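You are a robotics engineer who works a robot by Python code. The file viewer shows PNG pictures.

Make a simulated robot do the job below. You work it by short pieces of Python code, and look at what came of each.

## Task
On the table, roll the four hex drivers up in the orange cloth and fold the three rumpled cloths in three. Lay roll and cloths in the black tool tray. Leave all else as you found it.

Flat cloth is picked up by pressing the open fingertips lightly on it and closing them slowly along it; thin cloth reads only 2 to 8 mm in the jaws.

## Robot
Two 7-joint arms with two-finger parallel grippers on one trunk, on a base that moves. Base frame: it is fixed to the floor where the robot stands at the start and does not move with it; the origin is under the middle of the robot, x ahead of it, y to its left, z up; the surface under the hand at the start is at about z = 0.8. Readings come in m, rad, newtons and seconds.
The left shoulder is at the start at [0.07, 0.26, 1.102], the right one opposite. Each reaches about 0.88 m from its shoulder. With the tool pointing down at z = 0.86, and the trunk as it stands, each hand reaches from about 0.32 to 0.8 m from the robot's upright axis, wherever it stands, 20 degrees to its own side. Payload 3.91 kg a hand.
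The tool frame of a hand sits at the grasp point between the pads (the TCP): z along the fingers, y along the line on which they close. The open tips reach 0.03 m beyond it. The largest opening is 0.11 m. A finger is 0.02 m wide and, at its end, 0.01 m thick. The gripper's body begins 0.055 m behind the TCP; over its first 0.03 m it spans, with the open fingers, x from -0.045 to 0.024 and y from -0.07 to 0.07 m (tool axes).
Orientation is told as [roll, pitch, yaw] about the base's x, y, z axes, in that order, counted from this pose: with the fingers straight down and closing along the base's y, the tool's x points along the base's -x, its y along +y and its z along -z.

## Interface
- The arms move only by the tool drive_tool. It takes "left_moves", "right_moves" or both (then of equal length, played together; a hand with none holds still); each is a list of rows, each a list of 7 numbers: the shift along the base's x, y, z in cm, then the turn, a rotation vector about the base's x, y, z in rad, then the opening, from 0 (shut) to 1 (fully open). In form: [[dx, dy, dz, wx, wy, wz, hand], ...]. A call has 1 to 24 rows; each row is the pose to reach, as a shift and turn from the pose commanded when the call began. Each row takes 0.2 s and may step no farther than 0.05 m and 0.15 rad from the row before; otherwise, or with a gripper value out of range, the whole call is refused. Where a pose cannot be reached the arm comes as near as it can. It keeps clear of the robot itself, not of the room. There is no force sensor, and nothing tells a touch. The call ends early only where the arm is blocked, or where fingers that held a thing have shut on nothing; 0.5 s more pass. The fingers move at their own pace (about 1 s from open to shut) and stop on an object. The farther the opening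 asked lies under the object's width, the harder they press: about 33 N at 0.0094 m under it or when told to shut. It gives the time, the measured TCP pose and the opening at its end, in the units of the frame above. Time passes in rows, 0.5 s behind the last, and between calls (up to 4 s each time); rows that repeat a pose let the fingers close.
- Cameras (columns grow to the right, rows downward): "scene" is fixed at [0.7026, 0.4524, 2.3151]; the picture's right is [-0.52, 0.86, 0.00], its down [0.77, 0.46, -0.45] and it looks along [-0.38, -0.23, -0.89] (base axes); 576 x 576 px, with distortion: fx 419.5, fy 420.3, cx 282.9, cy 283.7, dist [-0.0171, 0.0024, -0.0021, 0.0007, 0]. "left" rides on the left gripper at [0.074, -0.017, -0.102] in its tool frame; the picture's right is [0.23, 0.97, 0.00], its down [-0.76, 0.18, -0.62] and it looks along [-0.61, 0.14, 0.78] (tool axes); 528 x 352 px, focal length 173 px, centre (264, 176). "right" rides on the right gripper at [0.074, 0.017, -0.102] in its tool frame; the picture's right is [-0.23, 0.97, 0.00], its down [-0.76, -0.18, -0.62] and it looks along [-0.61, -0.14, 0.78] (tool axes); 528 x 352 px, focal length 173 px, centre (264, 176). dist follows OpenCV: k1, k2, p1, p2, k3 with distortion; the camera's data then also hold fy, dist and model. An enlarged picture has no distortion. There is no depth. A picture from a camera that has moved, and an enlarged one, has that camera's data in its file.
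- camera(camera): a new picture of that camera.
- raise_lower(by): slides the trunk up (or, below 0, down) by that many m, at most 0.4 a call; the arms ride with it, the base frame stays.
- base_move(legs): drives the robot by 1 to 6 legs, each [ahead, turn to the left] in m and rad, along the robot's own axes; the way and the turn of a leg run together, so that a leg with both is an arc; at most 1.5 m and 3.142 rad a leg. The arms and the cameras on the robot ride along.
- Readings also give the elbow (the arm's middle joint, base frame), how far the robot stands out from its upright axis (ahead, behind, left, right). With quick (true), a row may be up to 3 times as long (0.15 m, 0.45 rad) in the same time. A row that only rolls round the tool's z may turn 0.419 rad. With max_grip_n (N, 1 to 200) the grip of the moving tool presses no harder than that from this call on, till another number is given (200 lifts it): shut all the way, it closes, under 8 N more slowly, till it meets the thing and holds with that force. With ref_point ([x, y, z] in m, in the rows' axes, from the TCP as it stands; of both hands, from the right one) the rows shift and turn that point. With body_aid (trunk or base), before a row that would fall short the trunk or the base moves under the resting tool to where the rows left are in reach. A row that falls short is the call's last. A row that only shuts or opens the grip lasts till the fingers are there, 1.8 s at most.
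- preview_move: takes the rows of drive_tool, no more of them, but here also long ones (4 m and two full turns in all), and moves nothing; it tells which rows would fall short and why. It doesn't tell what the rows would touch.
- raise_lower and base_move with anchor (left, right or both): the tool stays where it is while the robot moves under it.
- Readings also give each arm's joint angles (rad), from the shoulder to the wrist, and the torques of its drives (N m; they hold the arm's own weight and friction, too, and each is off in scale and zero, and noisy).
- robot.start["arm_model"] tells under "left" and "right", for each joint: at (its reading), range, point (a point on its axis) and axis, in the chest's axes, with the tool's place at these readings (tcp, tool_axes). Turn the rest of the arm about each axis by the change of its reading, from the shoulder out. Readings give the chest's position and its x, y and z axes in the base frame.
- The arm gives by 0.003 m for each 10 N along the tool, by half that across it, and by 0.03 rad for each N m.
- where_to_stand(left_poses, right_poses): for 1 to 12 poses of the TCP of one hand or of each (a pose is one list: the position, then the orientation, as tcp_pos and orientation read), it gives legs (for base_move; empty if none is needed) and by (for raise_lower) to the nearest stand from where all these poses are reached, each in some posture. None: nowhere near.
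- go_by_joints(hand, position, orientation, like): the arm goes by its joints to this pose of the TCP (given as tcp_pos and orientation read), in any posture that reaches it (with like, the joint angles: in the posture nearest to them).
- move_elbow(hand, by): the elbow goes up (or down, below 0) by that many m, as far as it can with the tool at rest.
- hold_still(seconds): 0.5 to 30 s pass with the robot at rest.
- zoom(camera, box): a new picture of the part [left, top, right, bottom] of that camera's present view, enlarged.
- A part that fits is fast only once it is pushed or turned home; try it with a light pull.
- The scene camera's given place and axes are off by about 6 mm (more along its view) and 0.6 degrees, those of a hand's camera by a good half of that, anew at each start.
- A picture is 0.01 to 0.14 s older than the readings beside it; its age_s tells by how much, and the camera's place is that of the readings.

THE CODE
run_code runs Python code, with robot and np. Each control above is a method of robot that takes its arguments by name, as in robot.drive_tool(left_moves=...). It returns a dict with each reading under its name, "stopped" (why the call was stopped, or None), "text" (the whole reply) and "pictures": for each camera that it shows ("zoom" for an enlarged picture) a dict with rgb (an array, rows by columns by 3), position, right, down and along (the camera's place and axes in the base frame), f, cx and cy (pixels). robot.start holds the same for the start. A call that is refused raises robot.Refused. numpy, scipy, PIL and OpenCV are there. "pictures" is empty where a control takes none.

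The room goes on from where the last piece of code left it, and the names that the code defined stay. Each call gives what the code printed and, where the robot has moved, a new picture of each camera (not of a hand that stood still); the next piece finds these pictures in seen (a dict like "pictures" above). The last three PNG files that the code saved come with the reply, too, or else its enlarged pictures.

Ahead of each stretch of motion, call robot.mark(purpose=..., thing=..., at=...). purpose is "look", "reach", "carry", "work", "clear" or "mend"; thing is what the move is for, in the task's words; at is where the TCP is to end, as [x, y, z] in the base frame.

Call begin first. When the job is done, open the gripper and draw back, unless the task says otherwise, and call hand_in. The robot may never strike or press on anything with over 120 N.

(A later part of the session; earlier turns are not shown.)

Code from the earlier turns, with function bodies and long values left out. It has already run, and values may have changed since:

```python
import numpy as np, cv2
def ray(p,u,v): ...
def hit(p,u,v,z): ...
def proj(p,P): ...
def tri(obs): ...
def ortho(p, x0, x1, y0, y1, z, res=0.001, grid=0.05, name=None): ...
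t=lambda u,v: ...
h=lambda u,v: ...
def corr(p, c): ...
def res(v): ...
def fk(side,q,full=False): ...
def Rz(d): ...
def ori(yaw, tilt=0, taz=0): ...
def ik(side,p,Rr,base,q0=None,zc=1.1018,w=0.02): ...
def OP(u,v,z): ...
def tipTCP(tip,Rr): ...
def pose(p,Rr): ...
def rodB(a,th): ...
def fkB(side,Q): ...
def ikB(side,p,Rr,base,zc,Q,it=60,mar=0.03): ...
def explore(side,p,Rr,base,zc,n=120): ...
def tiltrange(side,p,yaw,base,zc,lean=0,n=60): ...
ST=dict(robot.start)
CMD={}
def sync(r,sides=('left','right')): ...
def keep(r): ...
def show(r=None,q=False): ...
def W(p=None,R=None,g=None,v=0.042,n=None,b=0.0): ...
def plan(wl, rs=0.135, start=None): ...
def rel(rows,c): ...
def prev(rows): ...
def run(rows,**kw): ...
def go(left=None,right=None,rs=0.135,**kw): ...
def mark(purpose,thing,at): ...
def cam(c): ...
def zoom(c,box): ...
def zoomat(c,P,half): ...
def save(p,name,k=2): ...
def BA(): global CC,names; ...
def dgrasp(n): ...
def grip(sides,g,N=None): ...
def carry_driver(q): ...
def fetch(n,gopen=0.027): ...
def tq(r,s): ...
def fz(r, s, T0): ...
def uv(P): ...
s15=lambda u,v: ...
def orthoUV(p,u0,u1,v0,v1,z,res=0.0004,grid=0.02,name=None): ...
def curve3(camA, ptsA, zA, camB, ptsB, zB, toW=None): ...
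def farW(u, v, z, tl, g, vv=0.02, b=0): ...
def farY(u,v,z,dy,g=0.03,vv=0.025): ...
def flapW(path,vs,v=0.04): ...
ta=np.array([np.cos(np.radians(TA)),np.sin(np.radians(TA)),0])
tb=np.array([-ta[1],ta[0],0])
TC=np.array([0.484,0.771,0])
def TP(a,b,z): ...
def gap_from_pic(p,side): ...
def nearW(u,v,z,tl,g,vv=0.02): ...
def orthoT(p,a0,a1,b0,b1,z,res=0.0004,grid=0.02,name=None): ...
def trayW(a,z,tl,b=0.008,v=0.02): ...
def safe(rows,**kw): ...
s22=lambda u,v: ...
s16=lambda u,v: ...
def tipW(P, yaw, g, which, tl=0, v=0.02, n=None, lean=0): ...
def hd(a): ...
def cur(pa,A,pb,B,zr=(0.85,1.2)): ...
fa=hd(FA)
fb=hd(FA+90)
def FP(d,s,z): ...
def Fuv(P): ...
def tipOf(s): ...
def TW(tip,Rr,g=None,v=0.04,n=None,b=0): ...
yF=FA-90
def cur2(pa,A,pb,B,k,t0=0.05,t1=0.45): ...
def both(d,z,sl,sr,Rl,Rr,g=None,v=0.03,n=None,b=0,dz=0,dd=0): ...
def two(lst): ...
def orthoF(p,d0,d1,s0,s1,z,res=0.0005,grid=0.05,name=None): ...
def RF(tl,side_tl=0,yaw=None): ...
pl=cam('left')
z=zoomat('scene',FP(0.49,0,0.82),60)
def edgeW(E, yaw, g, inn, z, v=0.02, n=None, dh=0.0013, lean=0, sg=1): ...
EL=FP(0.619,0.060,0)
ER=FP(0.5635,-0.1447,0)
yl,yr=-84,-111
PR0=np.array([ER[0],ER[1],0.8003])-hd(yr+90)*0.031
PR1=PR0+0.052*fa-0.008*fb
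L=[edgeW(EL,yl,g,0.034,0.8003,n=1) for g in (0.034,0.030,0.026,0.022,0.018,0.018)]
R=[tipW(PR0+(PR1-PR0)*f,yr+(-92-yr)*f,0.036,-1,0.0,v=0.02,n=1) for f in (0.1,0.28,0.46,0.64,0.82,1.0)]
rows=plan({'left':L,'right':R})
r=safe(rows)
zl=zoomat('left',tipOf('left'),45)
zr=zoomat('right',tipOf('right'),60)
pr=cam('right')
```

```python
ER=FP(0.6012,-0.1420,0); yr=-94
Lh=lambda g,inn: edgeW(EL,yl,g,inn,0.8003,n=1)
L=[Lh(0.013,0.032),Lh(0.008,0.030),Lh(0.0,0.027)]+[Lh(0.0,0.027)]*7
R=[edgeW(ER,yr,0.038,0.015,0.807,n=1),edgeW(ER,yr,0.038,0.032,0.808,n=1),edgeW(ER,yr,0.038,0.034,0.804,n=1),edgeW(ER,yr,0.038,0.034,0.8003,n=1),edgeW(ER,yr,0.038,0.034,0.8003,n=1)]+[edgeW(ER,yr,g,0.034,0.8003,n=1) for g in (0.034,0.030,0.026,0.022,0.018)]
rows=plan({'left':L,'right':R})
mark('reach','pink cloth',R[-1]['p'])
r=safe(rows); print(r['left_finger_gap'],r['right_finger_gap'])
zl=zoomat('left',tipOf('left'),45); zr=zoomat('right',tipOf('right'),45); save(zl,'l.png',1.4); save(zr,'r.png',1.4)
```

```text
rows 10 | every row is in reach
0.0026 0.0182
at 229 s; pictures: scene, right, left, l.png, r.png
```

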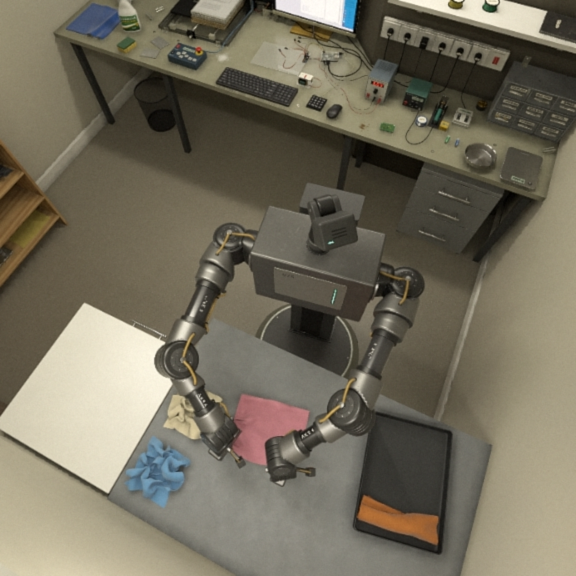

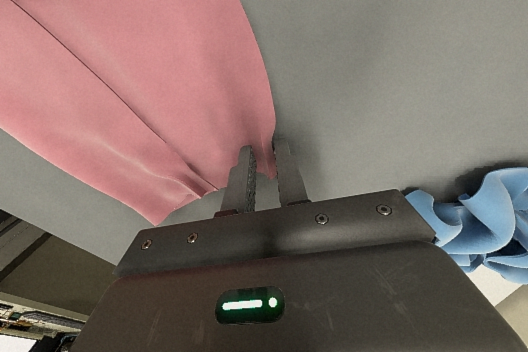

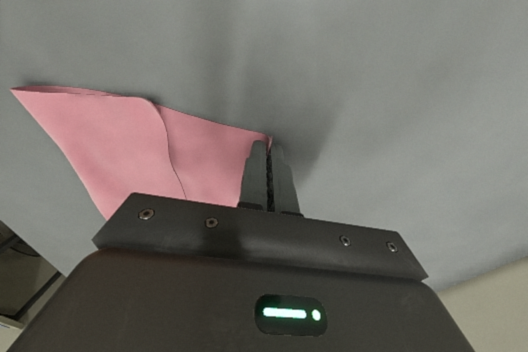

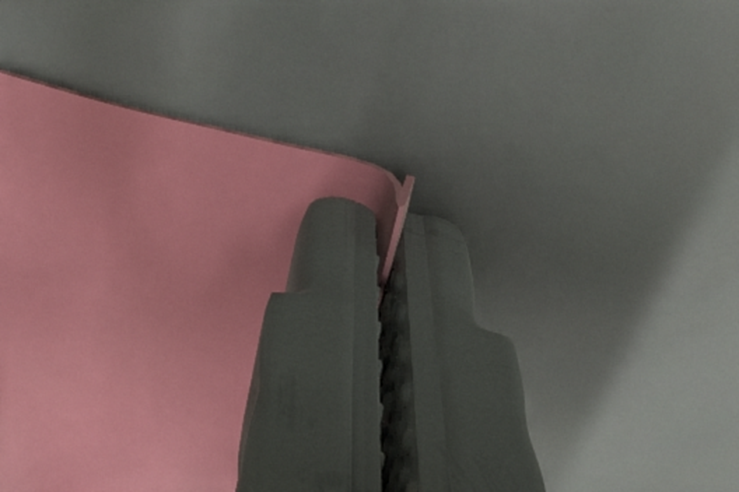

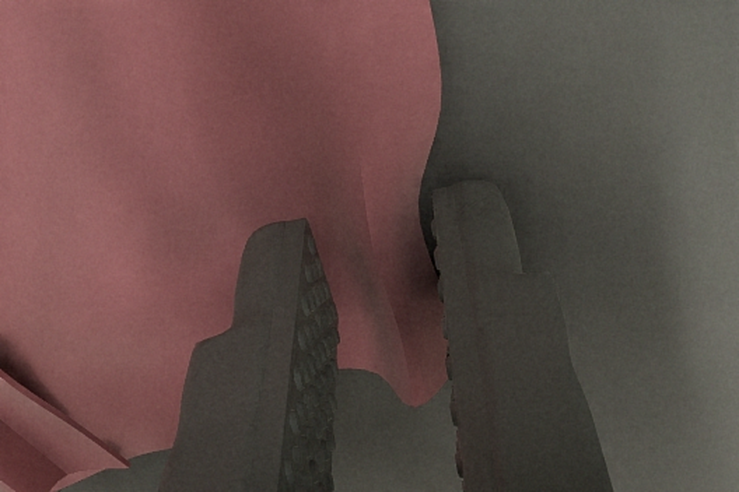

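```python
Rh=lambda g,inn: edgeW(ER,yr,g,inn,0.8003,n=1)
R=[Rh(0.013,0.032),Rh(0.008,0.030),Rh(0.0,0.027),Rh(0.0,0.027),Rh(0.0,0.027)]
r=run(plan({'right':R})); print(r['left_finger_gap'],r['right_finger_gap'])
assert 0.001<r['right_finger_gap']<0.007
print(Fuv(tipOf('left')),Fuv(tipOf('right')))
L=[TW(FP(0.585,0.063,0.825),RF(-2,0,-82),v=0.013),TW(FP(0.555,0.067,0.858),RF(3,0,-80),v=0.023),TW(FP(0.515,0.071,0.872),RF(9,0,-78),v=0.022),TW(FP(0.475,0.074,0.857),RF(15),v=0.022),TW(FP(0.442,0.076,0.819),RF(20),v=0.018)]
R=[TW(FP(0.572,-0.134,0.823),RF(-2,0,-90),v=0.013),TW(FP(0.549,-0.132,0.851),RF(3,0,-86),v=0.023),TW(FP(0.514,-0.129,0.864),RF(9,0,-81),v=0.022),TW(FP(0.478,-0.127,0.851),RF(15,0,-78),v=0.022),TW(FP(0.448,-0.126,0.819),RF(20),v=0.018)]
rows=plan({'left':L,'right':R})
mark('work','pink cloth',L[-1]['p'])
r=safe(rows); print(r['left_finger_gap'],r['right_finger_gap'])
pl=cam('left'); pr=cam('right'); 
z=zoomat('scene',FP(0.49,0,0.82),60)
_=orthoF(z,0.34,0.66,-0.2,0.16,0.805,res=0.0004,name='o1.png');save(pl,'l.png',2); save(pr,'r.png',2)
```

```text
0.0026 0.0026
[0.5923 0.0638 0.8003] [ 0.5755 -0.1337  0.8003]
rows 15 | every row is in reach
0.0026 0.0026
at 234 s; pictures: scene, right, left, o1.png, l.png, r.png
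```

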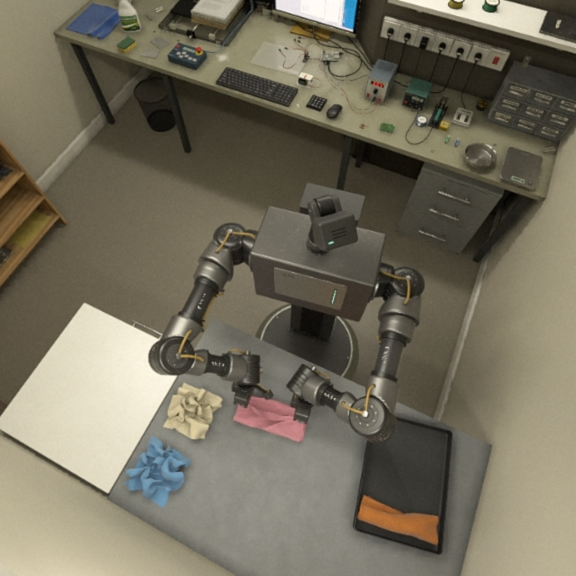

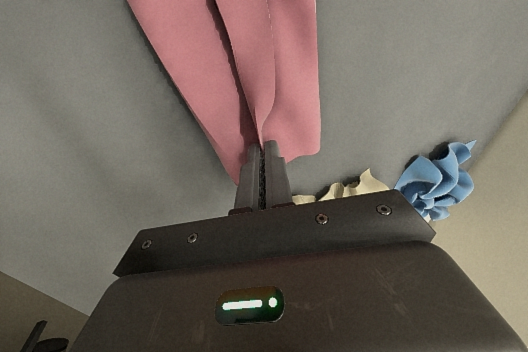

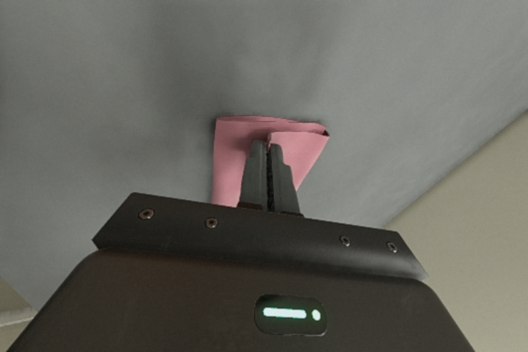

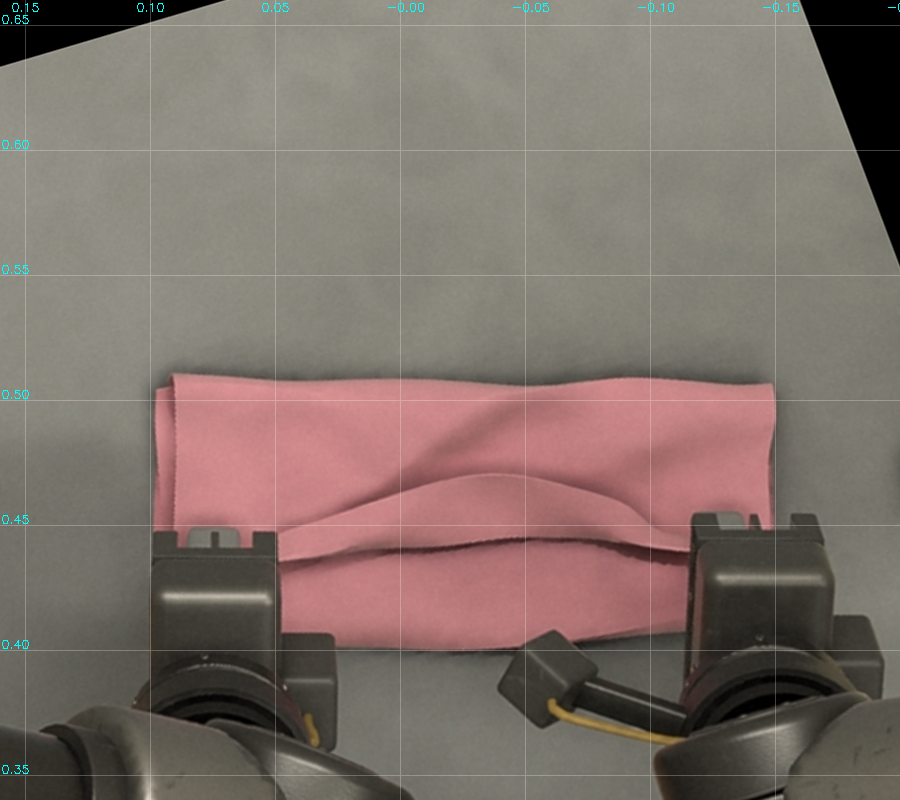

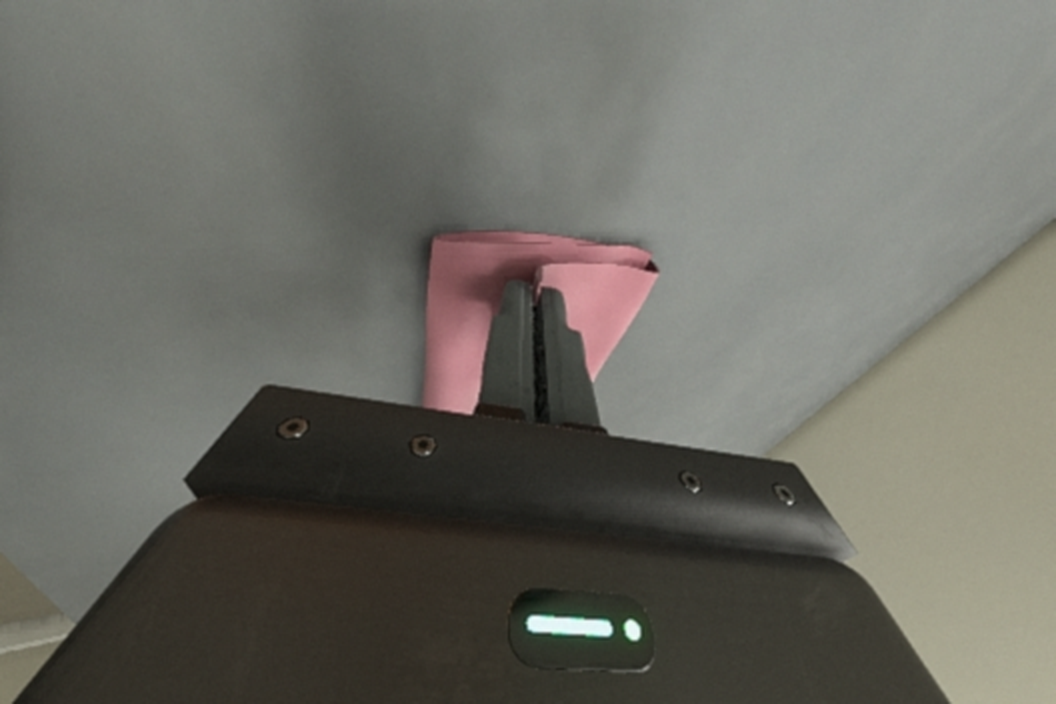

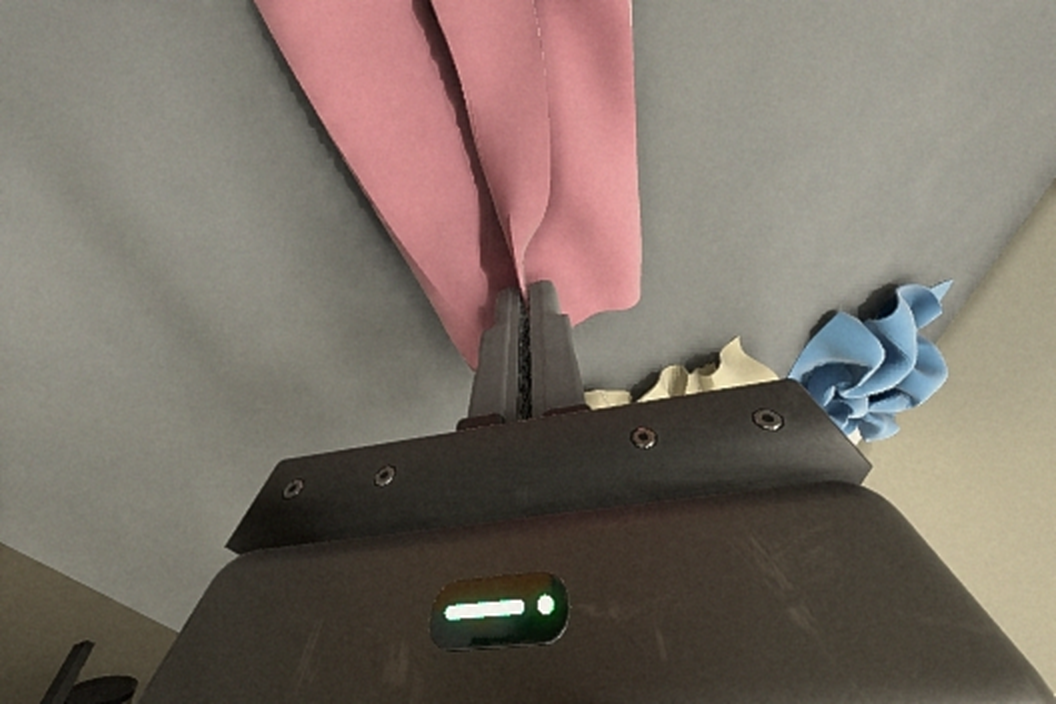

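```python
def fw(d,s,z,g,tl,which=1,v=0.012,n=None,yaw=None): return tipW(FP(d,s,z),yF if yaw is None else yaw,g,which,tl,v,n)
L=[fw(0.442,0.081,0.813,0.0,8,n=2),fw(0.442,0.081,0.810,0.012,0,n=1),fw(0.440,0.081,0.8085,0.026,-4,n=1),fw(0.405,0.082,0.8085,0.03,-4,v=0.009),fw(0.392,0.082,0.822,0.03,-4,v=0.02)]
R=[fw(0.447,-0.131,0.813,0.0,8,n=2),fw(0.447,-0.131,0.810,0.012,0,n=1),fw(0.445,-0.131,0.8085,0.026,-4,n=1),fw(0.410,-0.132,0.8085,0.03,-4,v=0.009),fw(0.397,-0.132,0.822,0.03,-4,v=0.02)]
rows=plan({'left':L,'right':R})
mark('work','pink cloth',L[-1]['p'])
r=safe(rows); print(r['left_finger_gap'],r['right_finger_gap'])
pl=cam('left'); pr=cam('right'); 
z=zoomat('scene',FP(0.49,0,0.82),60)
_=orthoF(z,0.34,0.66,-0.2,0.16,0.805,res=0.0004,name='o1.png');save(pl,'l.png',2); save(pr,'r.png',2)
```

```text
rows 11 | every row is in reach
0.0289 0.0299
at 238 s; pictures: scene, right, left, o1.png, l.png, r.png
```

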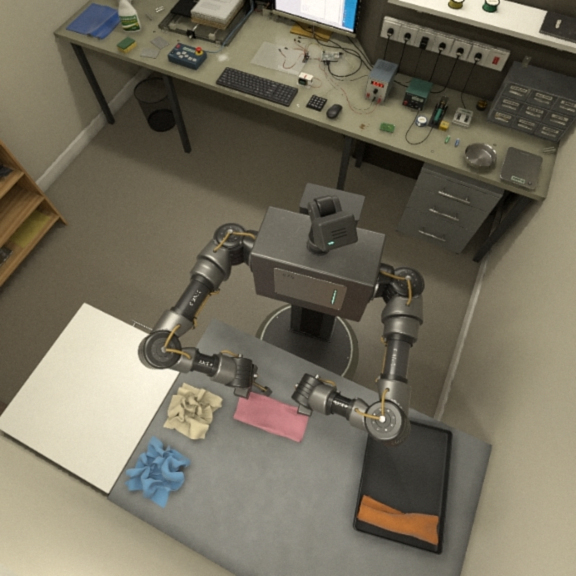

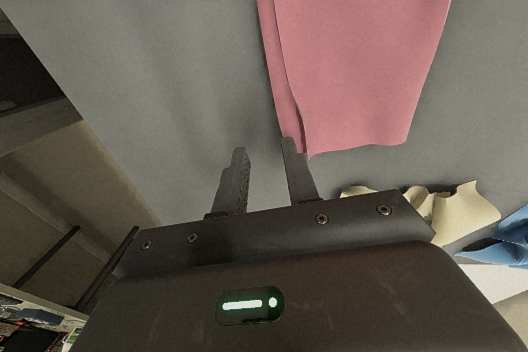

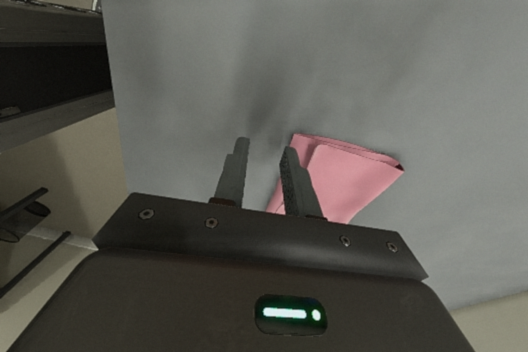

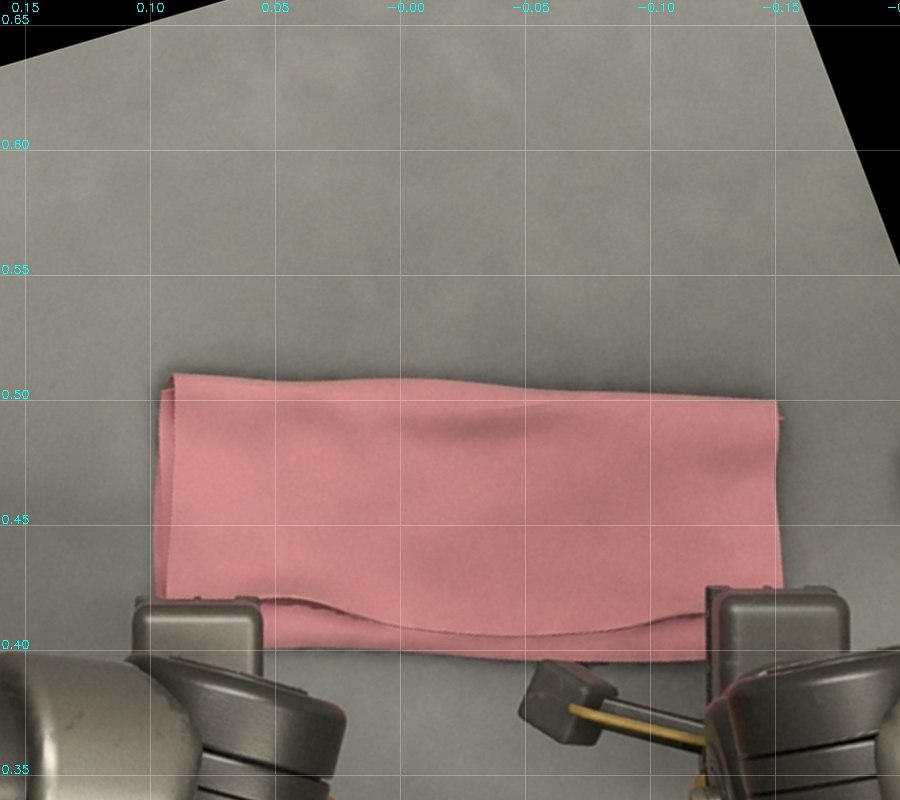

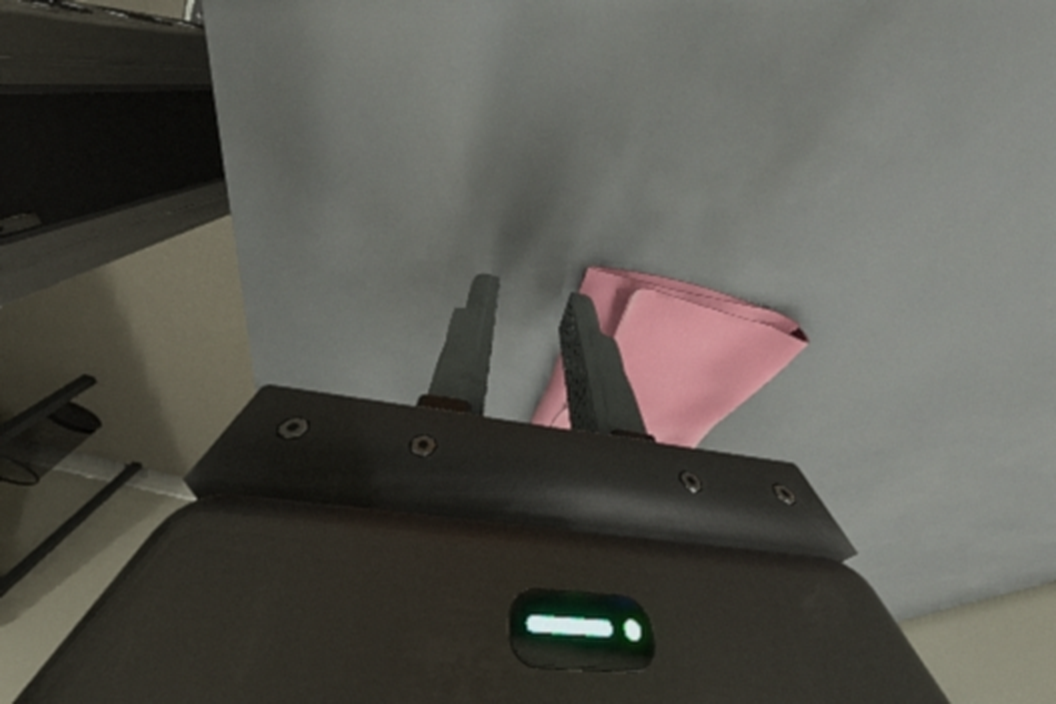

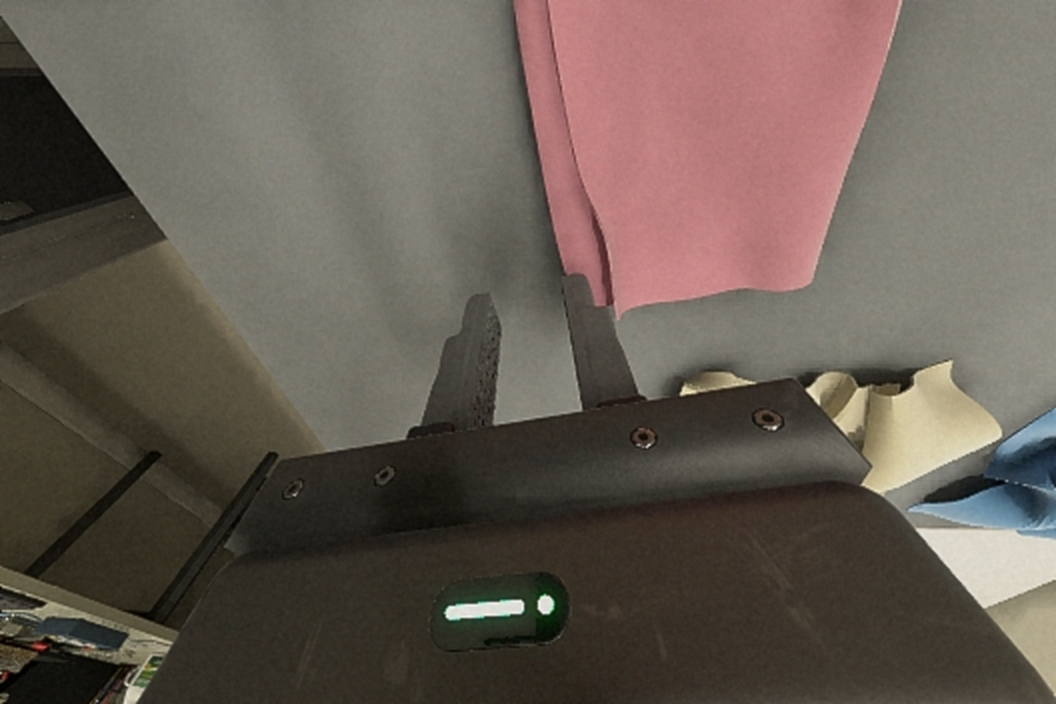

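```python
yT=-74
for a in (0.05,-0.02):
  for base in [(0.082,0.209,35),(0.082,0.209,42),(0.10,0.235,38)]:
    for zc in (1.224,1.14):
        o=[]
        for s,b in (('left',0.10),('right',-0.10)):
            Rr=RF(0,0,yT); e=explore(s,tipTCP(TP(a,b,0.81 if a<0 else 0.89),Rr),Rr,base,zc,80); o.append(e.get('B',(None,None,None))[::2])
        print(a,base,zc,o)
```

```text
0.05 (0.082, 0.209, 35) 1.224 [(np.float64(0.36), [0.26, 0.71, 1.12]), (None, None)]
0.05 (0.082, 0.209, 35) 1.14 [(np.float64(0.21), [0.26, 0.72, 1.09]), (None, None)]
0.05 (0.082, 0.209, 42) 1.224 [(None, None), (None, None)]
0.05 (0.082, 0.209, 42) 1.14 [(None, None), (None, None)]
0.05 (0.1, 0.235, 38) 1.224 [(np.float64(0.32), [0.26, 0.73, 1.12]), (None, None)]
0.05 (0.1, 0.235, 38) 1.14 [(np.float64(0.07), [0.31, 0.69, 1.07]), (None, None)]
-0.02 (0.082, 0.209, 35) 1.224 [(np.float64(0.35), [0.24, 0.75, 1.19]), (None, None)]
-0.02 (0.082, 0.209, 35) 1.14 [(np.float64(0.29), [0.31, 0.66, 1.18]), (None, None)]
-0.02 (0.082, 0.209, 42) 1.224 [(np.float64(0.34), [0.2, 0.68, 1.03]), (None, None)]
-0.02 (0.082, 0.209, 42) 1.14 [(np.float64(0.22), [0.25, 0.69, 1.13]), (None, None)]
-0.02 (0.1, 0.235, 38) 1.224 [(np.float64(0.35), [0.23, 0.78, 1.2]), (None, None)]
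-0.02 (0.1, 0.235, 38) 1.14 [(np.float64(0.33), [0.22, 0.79, 1.18]), (None, None)]
at 238 s; pictures: none, as the robot has not moved
```

```python
def eul(Rr): return list(Rr.as_euler('xyz'))
pts=[(0.07,0.90),(0.0,0.81),(-0.04,0.81)]
for tl in (0,12):
    Rr=RF(tl,0,yT)
    r=robot.where_to_stand(left_poses=[list(tipTCP(TP(a,0.10,z),Rr))+eul(Rr) for a,z in pts],right_poses=[list(tipTCP(TP(a,-0.10,z),Rr))+eul(Rr) for a,z in pts]); print(tl,r['text'][:400])
for base in [(0.082,0.209,50),(0.10,0.24,50),(0.10,0.30,40),(0.10,0.35,35),(0.10,0.40,30)]:
  for tl in (0,15):
    for (a,zz) in pts[:2]:
        o=[]
        for s,b in (('left',0.10),('right',-0.10)):
            Rr=RF(tl,0,yT); e=explore(s,tipTCP(TP(a,b,zz),Rr),Rr,base,1.224,80); e=e.get('B',(None,None,None)); o.append((None if e[0] is None else float(e[0]),e[2]))
        print(base,tl,a,o)
```

```text
0 legs: [[0.0, 1.374], [0.3824, 0.0], [0.0, -1.374]]
by: 0.0
12 legs: [[0.0, -1.571], [-0.375, 0.0], [0.0, 1.571]]
by: 0.0
(0.082, 0.209, 50) 0 0.07 [(None, None), (0.15, [0.47, 0.41, 1.07])]
(0.082, 0.209, 50) 0 0.0 [(None, None), (0.18, [0.47, 0.41, 1.07])]
(0.082, 0.209, 50) 15 0.07 [(None, None), (0.2, [0.48, 0.44, 1.23])]
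(0.082, 0.209, 50) 15 0.0 [(0.35, [0.16, 0.67, 1.05]), (0.21, [0.43, 0.35, 0.97])]
(0.1, 0.24, 50) 0 0.07 [(None, None), (0.21, [0.53, 0.46, 1.27])]
(0.1, 0.24, 50) 0 0.0 [(0.27, [0.21, 0.69, 1.08]), (0.28, [0.53, 0.46, 1.21])]
(0.1, 0.24, 50) 15 0.07 [(0.28, [0.22, 0.71, 1.14]), (0.3, [0.53, 0.45, 1.27])]
(0.1, 0.24, 50) 15 0.0 [(0.5, [0.17, 0.76, 1.17]), (0.27, [0.52, 0.46, 1.2])]
(0.1, 0.3, 40) 0 0.07 [(0.28, [0.28, 0.78, 1.14]), (0.19, [0.53, 0.46, 1.24])]
(0.1, 0.3, 40) 0 0.0 [(0.36, [0.24, 0.82, 1.21]), (0.23, [0.54, 0.45, 1.18])]
(0.1, 0.3, 40) 15 0.07 [(0.41, [0.22, 0.84, 1.24]), (0.23, [0.54, 0.45, 1.26])]
(0.1, 0.3, 40) 15 0.0 [(0.52, [0.17, 0.88, 1.19]), (0.19, [0.53, 0.46, 1.18])]
(0.1, 0.35, 35) 0 0.07 [(0.25, [0.29, 0.85, 1.26]), (0.23, [0.55, 0.46, 1.26])]
(0.1, 0.35, 35) 0 0.0 [(0.34, [0.24, 0.9, 1.2]), (0.24, [0.56, 0.46, 1.18])]
(0.1, 0.35, 35) 15 0.07 [(0.4, [0.23, 0.91, 1.25]), (0.17, [0.53, 0.47, 1.31])]
(0.1, 0.35, 35) 15 0.0 [(0.48, [0.2, 0.93, 1.21]), (0.19, [0.54, 0.47, 1.2])]
(0.1, 0.4, 30) 0 0.07 [(0.36, [0.3, 0.92, 1.29]), (0.25, [0.57, 0.47, 1.27])]
(0.1, 0.4, 30) 0 0.0 [(0.41, [0.27, 0.95, 1.23]), (0.23, [0.56, 0.47, 1.22])]
(0.1, 0.4, 30) 15 0.07 [(0.48, [0.26, 0.96, 1.28]), (0.22, [0.56, 0.47, 1.29])]
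(0.1, 0.4, 30) 15 0.0 [(0.43, [0.23, 0.98, 1.22]), (0.12, [0.54, 0.5, 1.24])]
at 238 s; pictures: scene
```

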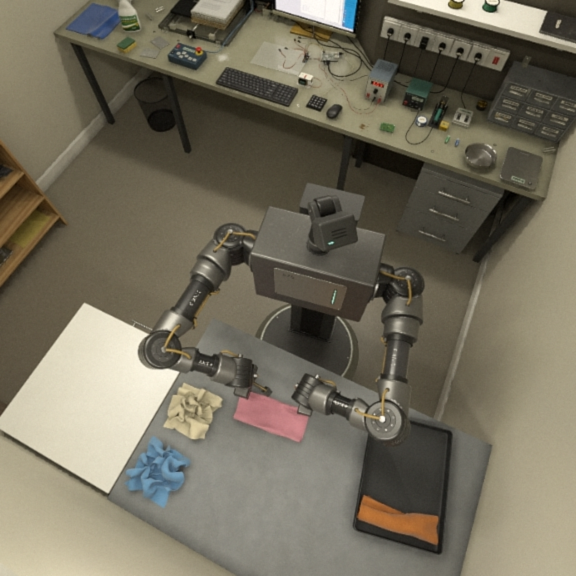

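```python
z=zoomat('scene',TP(0,0.03,0.81),95); _=ortho(z,0.2,0.8,0.55,1.08,0.80,res=0.0006,name='o1.png')
_=orthoT(z,-0.22,0.22,-0.17,0.25,0.836,0.0005,name='o2.png')
for base in [(0.11,0.226,46),(0.11,0.226,48)]:
  for tl in (8,15):
    for (a,zz) in [(0.065,0.88),(0.0,0.81),(-0.05,0.81)]:
        o=[]
        for s,b,ln in (('left',0.09,-12),('right',-0.10,0)):
            Rr=RF(tl,ln,yT); e=explore(s,tipTCP(TP(a,b,zz),Rr),Rr,base,1.224,80); e=e.get('B',(None,None,None)); o.append((None if e[0] is None else float(e[0]),e[2]))
        print(base,tl,a,o)
```

```text
(0.11, 0.226, 46) 8 0.065 [(0.35, [0.25, 0.7, 1.13]), (0.11, [0.46, 0.4, 1.02])]
(0.11, 0.226, 46) 8 0.0 [(0.4, [0.19, 0.67, 1.0]), (0.13, [0.5, 0.44, 1.16])]
(0.11, 0.226, 46) 8 -0.05 [(0.39, [0.18, 0.77, 1.2]), (0.13, [0.5, 0.44, 1.17])]
(0.11, 0.226, 46) 15 0.065 [(0.41, [0.22, 0.71, 1.09]), (0.15, [0.47, 0.38, 1.01])]
(0.11, 0.226, 46) 15 0.0 [(0.51, [0.19, 0.76, 1.19]), (0.15, [0.44, 0.36, 0.96])]
(0.11, 0.226, 46) 15 -0.05 [(0.41, [0.16, 0.79, 1.21]), (0.12, [0.43, 0.37, 0.97])]
(0.11, 0.226, 48) 8 0.065 [(0.3, [0.24, 0.69, 1.13]), (0.17, [0.51, 0.45, 1.22])]
(0.11, 0.226, 48) 8 0.0 [(0.38, [0.19, 0.69, 1.04]), (0.19, [0.51, 0.44, 1.18])]
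(0.11, 0.226, 48) 8 -0.05 [(0.42, [0.18, 0.76, 1.2]), (0.18, [0.51, 0.45, 1.18])]
(0.11, 0.226, 48) 15 0.065 [(0.38, [0.22, 0.71, 1.12]), (0.19, [0.52, 0.44, 1.22])]
(0.11, 0.226, 48) 15 0.0 [(0.44, [0.19, 0.76, 1.17]), (0.19, [0.44, 0.36, 0.96])]
(0.11, 0.226, 48) 15 -0.05 [(0.5, [0.15, 0.78, 1.2]), (0.14, [0.5, 0.45, 1.17])]
at 238 s; pictures: o1.png, o2.png
```

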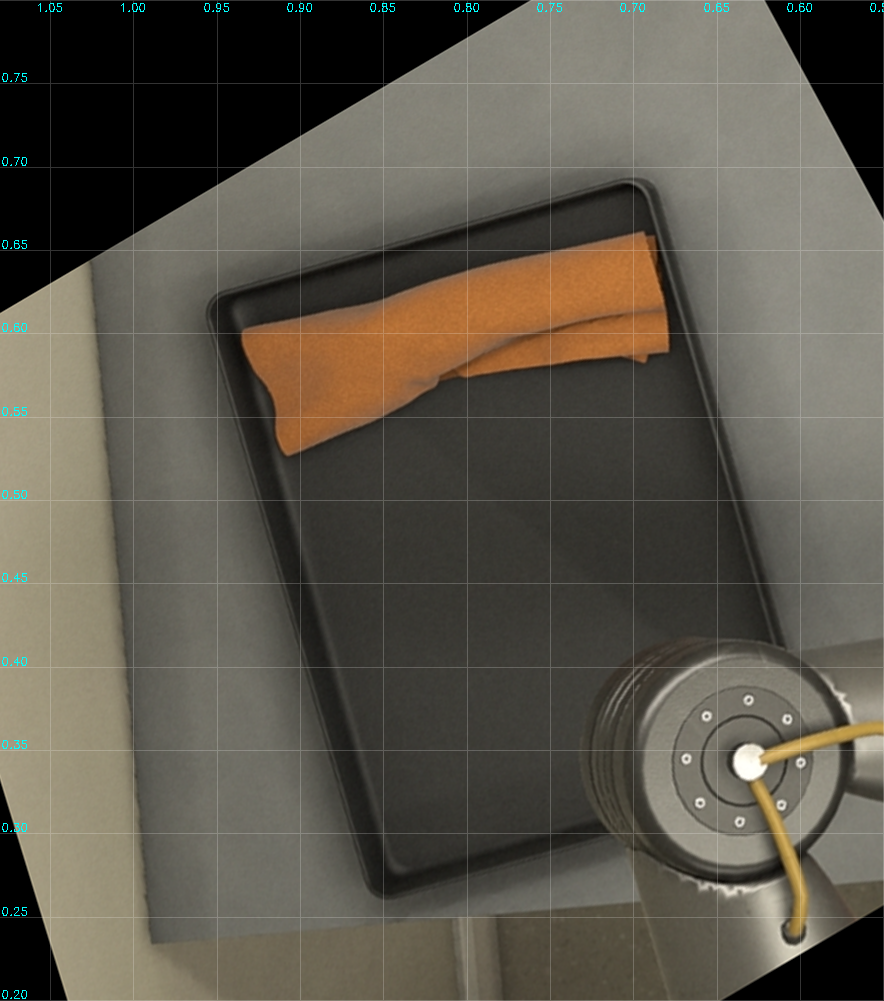

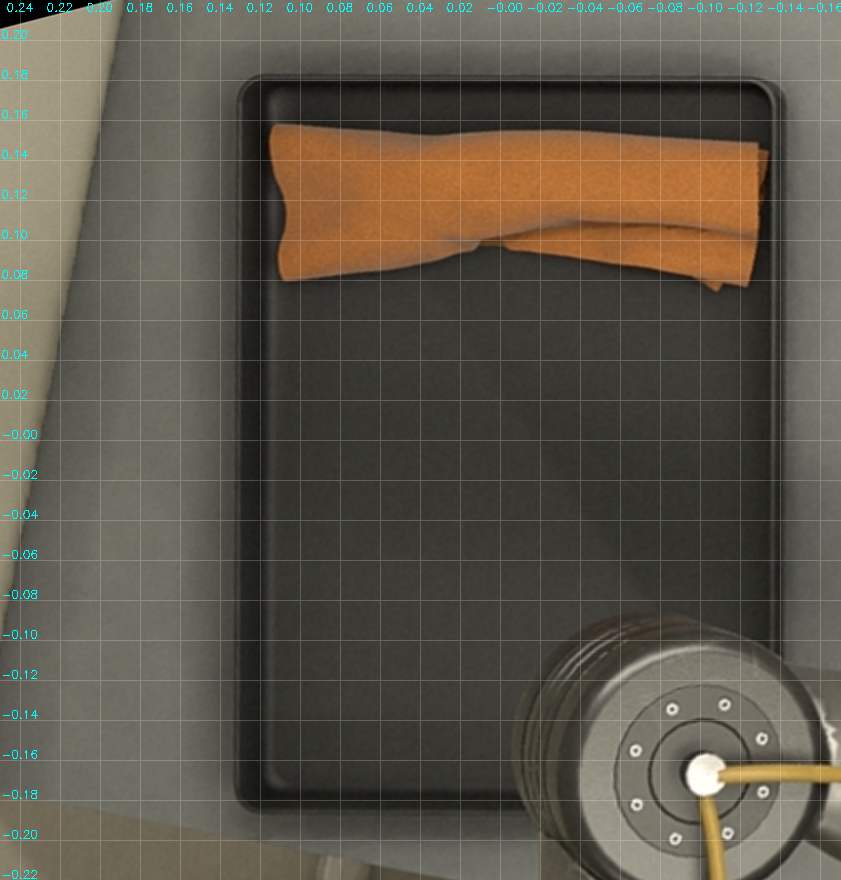

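```python
def edgeW(E,yaw,g,inn,z,v=0.02,n=None,dh=0.0013,lean=0,sg=1,gmin=0.016):
    c=sg*hd(yaw+90); P=np.array([E[0],E[1],z])-c*inn
    tl=-sg*np.degrees(np.arcsin(dh/max(g,gmin)))
    return tipW(P,yaw,g,-sg,tl,v,n,lean)
def nearP(E,g,inn,z,n=None,v=0.02,yaw=-77): return edgeW(E,yaw,g,inn,z,v,n,dh=0.004,sg=-1,gmin=0.024)
EL=FP(0.400,0.072,0); ER=FP(0.3945,-0.129,0)
seq=lambda E:[nearP(E,0.05,0.036,0.826,v=0.02),nearP(E,0.05,0.044,0.812,n=1),nearP(E,0.05,0.044,0.8032,n=2),nearP(E,0.05,0.044,0.8032,n=1)]+[nearP(E,g,0.044,0.8032,n=1) for g in (0.045,0.040,0.035,0.030,0.025)]
L=seq(EL);R=seq(ER)
rows=plan({'left':L,'right':R})
mark('reach','pink cloth',L[-1]['p'])
r=safe(rows); print(r['left_finger_gap'],r['right_finger_gap'])
print(r['left_tcp_pos'],CMD['left'][0],r['right_tcp_pos'],CMD['right'][0])
zl=zoomat('left',tipOf('left'),50); zr=zoomat('right',tipOf('right'),50); save(zl,'l.png',1.4); save(zr,'r.png',1.4)
```

```text
rows 11 | every row is in reach
0.0229 0.0252
[0.478, 0.3812, 0.833] [0.4789 0.3817 0.8308] [0.5209, 0.1863, 0.8331] [0.5222 0.1853 0.8308]
at 240 s; pictures: scene, right, left, l.png, r.png
```

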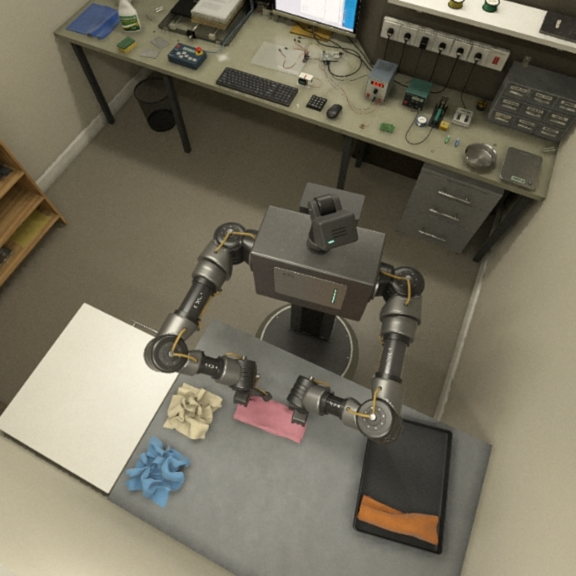

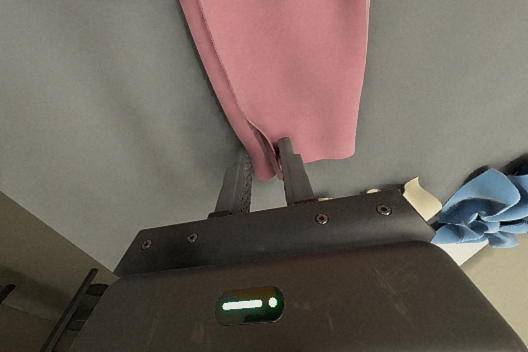

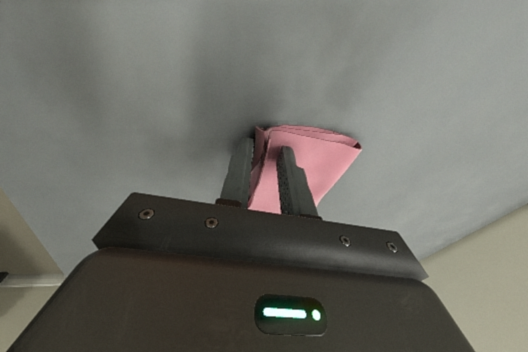

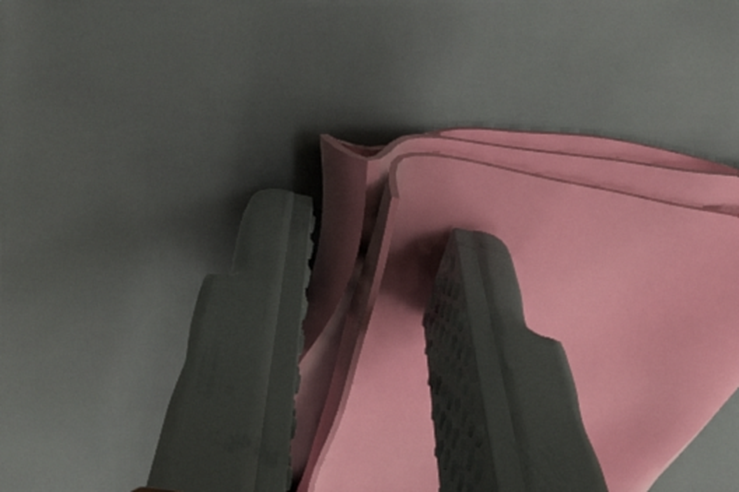

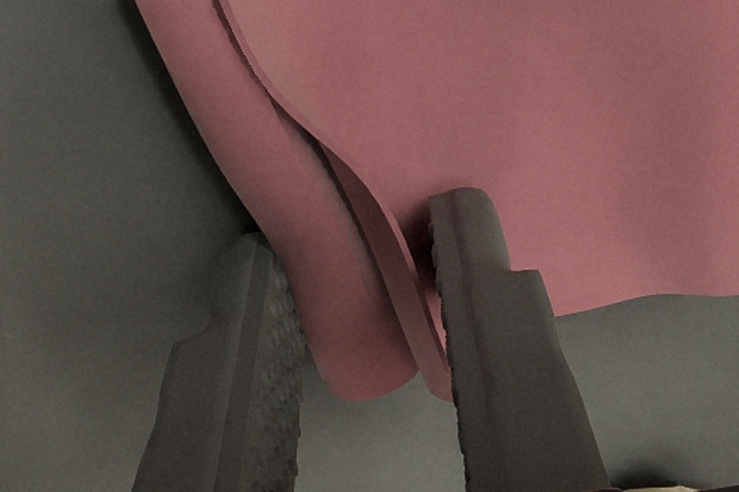

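```python
seq=lambda E:[nearP(E,0.019,0.043,0.8038,n=1),nearP(E,0.013,0.041,0.8038,n=1),nearP(E,0.0,0.037,0.8038,n=1),nearP(E,0.0,0.037,0.8038,n=2)]
r=run(plan({'left':seq(EL),'right':seq(ER)})); print(r['left_finger_gap'],r['right_finger_gap'])
print(Fuv(tipOf('left')),Fuv(tipOf('right')))
assert min(r['left_finger_gap'],r['right_finger_gap'])>0.003
lst=[both(0.445,0.83,0.073,-0.130,RF(9,0,-77),RF(9,0,-77),v=0.014,dd=-0.005),
     both(0.485,0.89,0.074,-0.131,RF(8,0,-77),RF(8,0,-77),v=0.025,dd=-0.005,b=0.004),
     both(0.52,0.935,0.074,-0.131,RF(8,-3,-77),RF(8,0,-77),v=0.03,dd=-0.005)]
rows=plan(two(lst)); mark('carry','pink cloth',lst[-1][0]['p'])
r=safe(rows); print(r['left_finger_gap'],r['right_finger_gap'])
pl=cam('left'); pr=cam('right');save(pl,'l.png',2); save(pr,'r.png',2)
z=zoomat('scene',FP(0.5,-0.03,0.9),55); save(z,'z.png',1.4)
```

```text
0.0036 0.0037
[0.437  0.0714 0.8038] [ 0.4315 -0.1296  0.8038]
rows 7 | every row is in reach
0.0035 0.0036
at 245 s; pictures: scene, right, left, l.png, r.png, z.png
```

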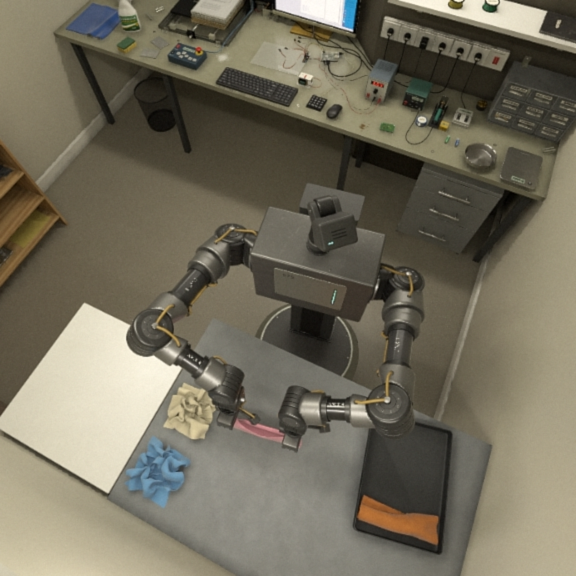

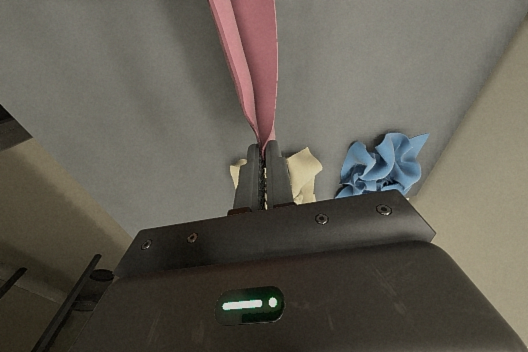

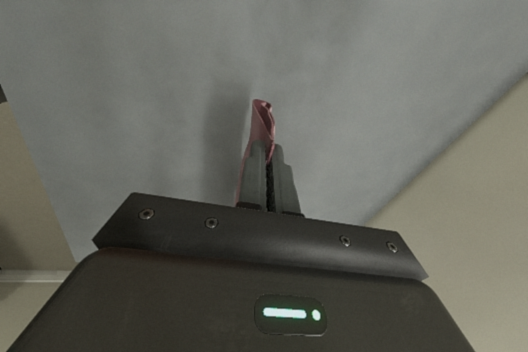

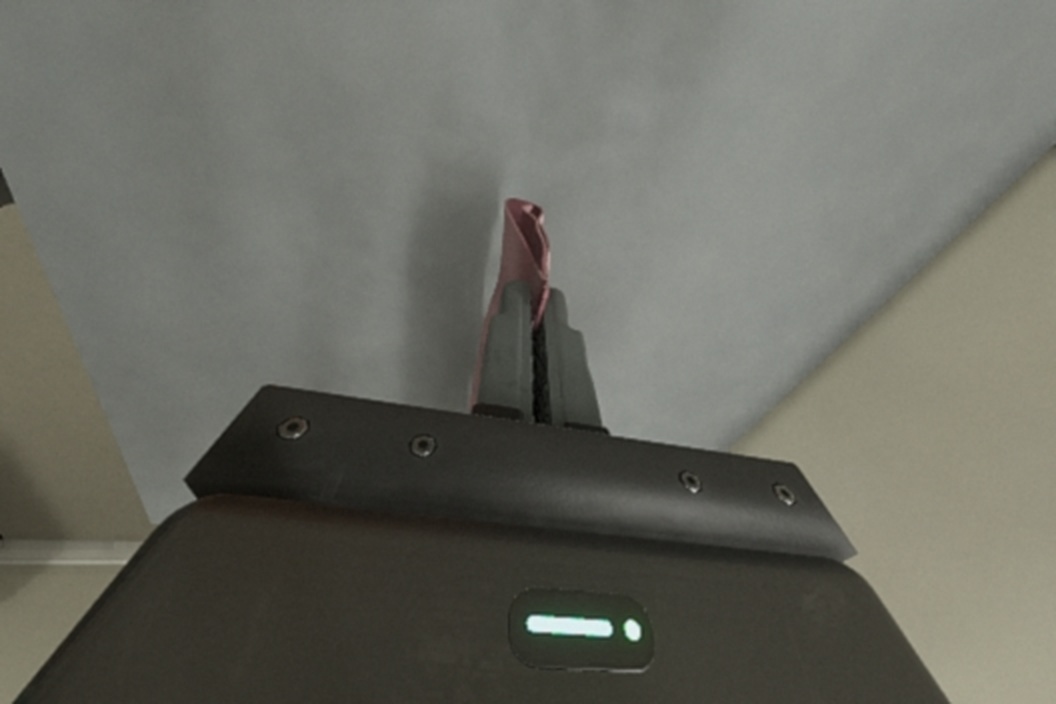

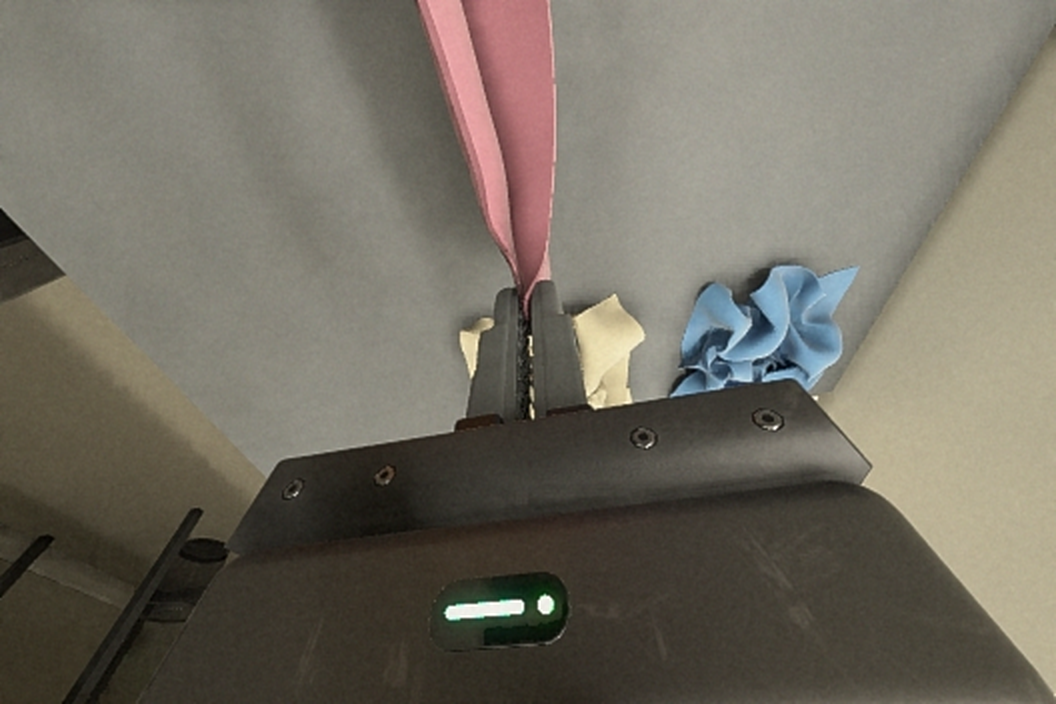

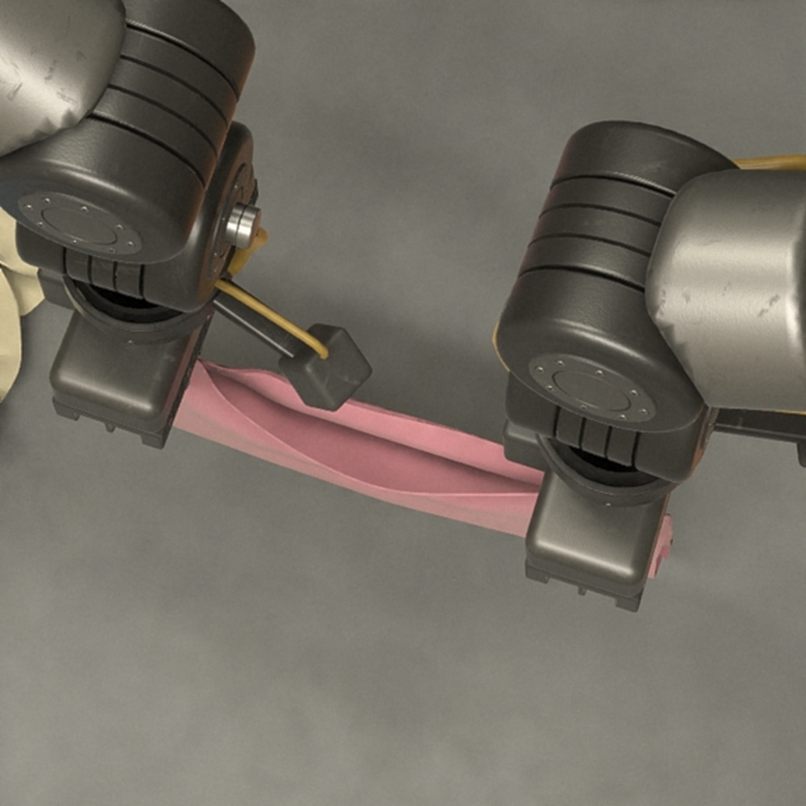

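```python
print(ST['left_elbow'],ST['right_elbow'])
mark('carry','pink cloth',TP(0.06,0,0.92))
r=robot.base_move(legs=[[0.033,0.597]]); keep(r); sync(r); print(r['stopped'],r['robot x, y, heading'],r['time_s'],r['left_finger_gap'],r['right_finger_gap'],r['left_elbow'],r['chest position'])
def Tuv(P): q=np.array(P)-TC; return np.round([q@ta,q@tb,P[2]],4)
print(Tuv(tipOf('left')),Tuv(tipOf('right')), np.linalg.norm(tipOf('left')-tipOf('right')))
lst=lambda a,z,tl,v=0.04,b=0:(TW(TP(a,0.098,z),RF(tl,-6,yT),v=v,b=b),TW(TP(a,-0.107,z),RF(tl,0,yT),v=v,b=b))
rows=plan(two([lst(0.05,0.93,12),lst(0.062,0.885,12,0.02),lst(0.0,0.815,8,0.02)])); _=prev(rows)
```

```text
[0.441, 0.58, 1.315] [0.576, -0.014, 1.33]
None [0.1119, 0.2284, 0.839] 247.3 0.0035 0.0036 [0.201, 0.734, 1.315] [0.1097, 0.2253, 1.225]
[-0.1062 -0.0845  0.9355] [-0.0025 -0.2589  0.9348] 0.20286970819791822
rows 14 | every row is in reach
at 247 s; pictures: scene, right, left
```

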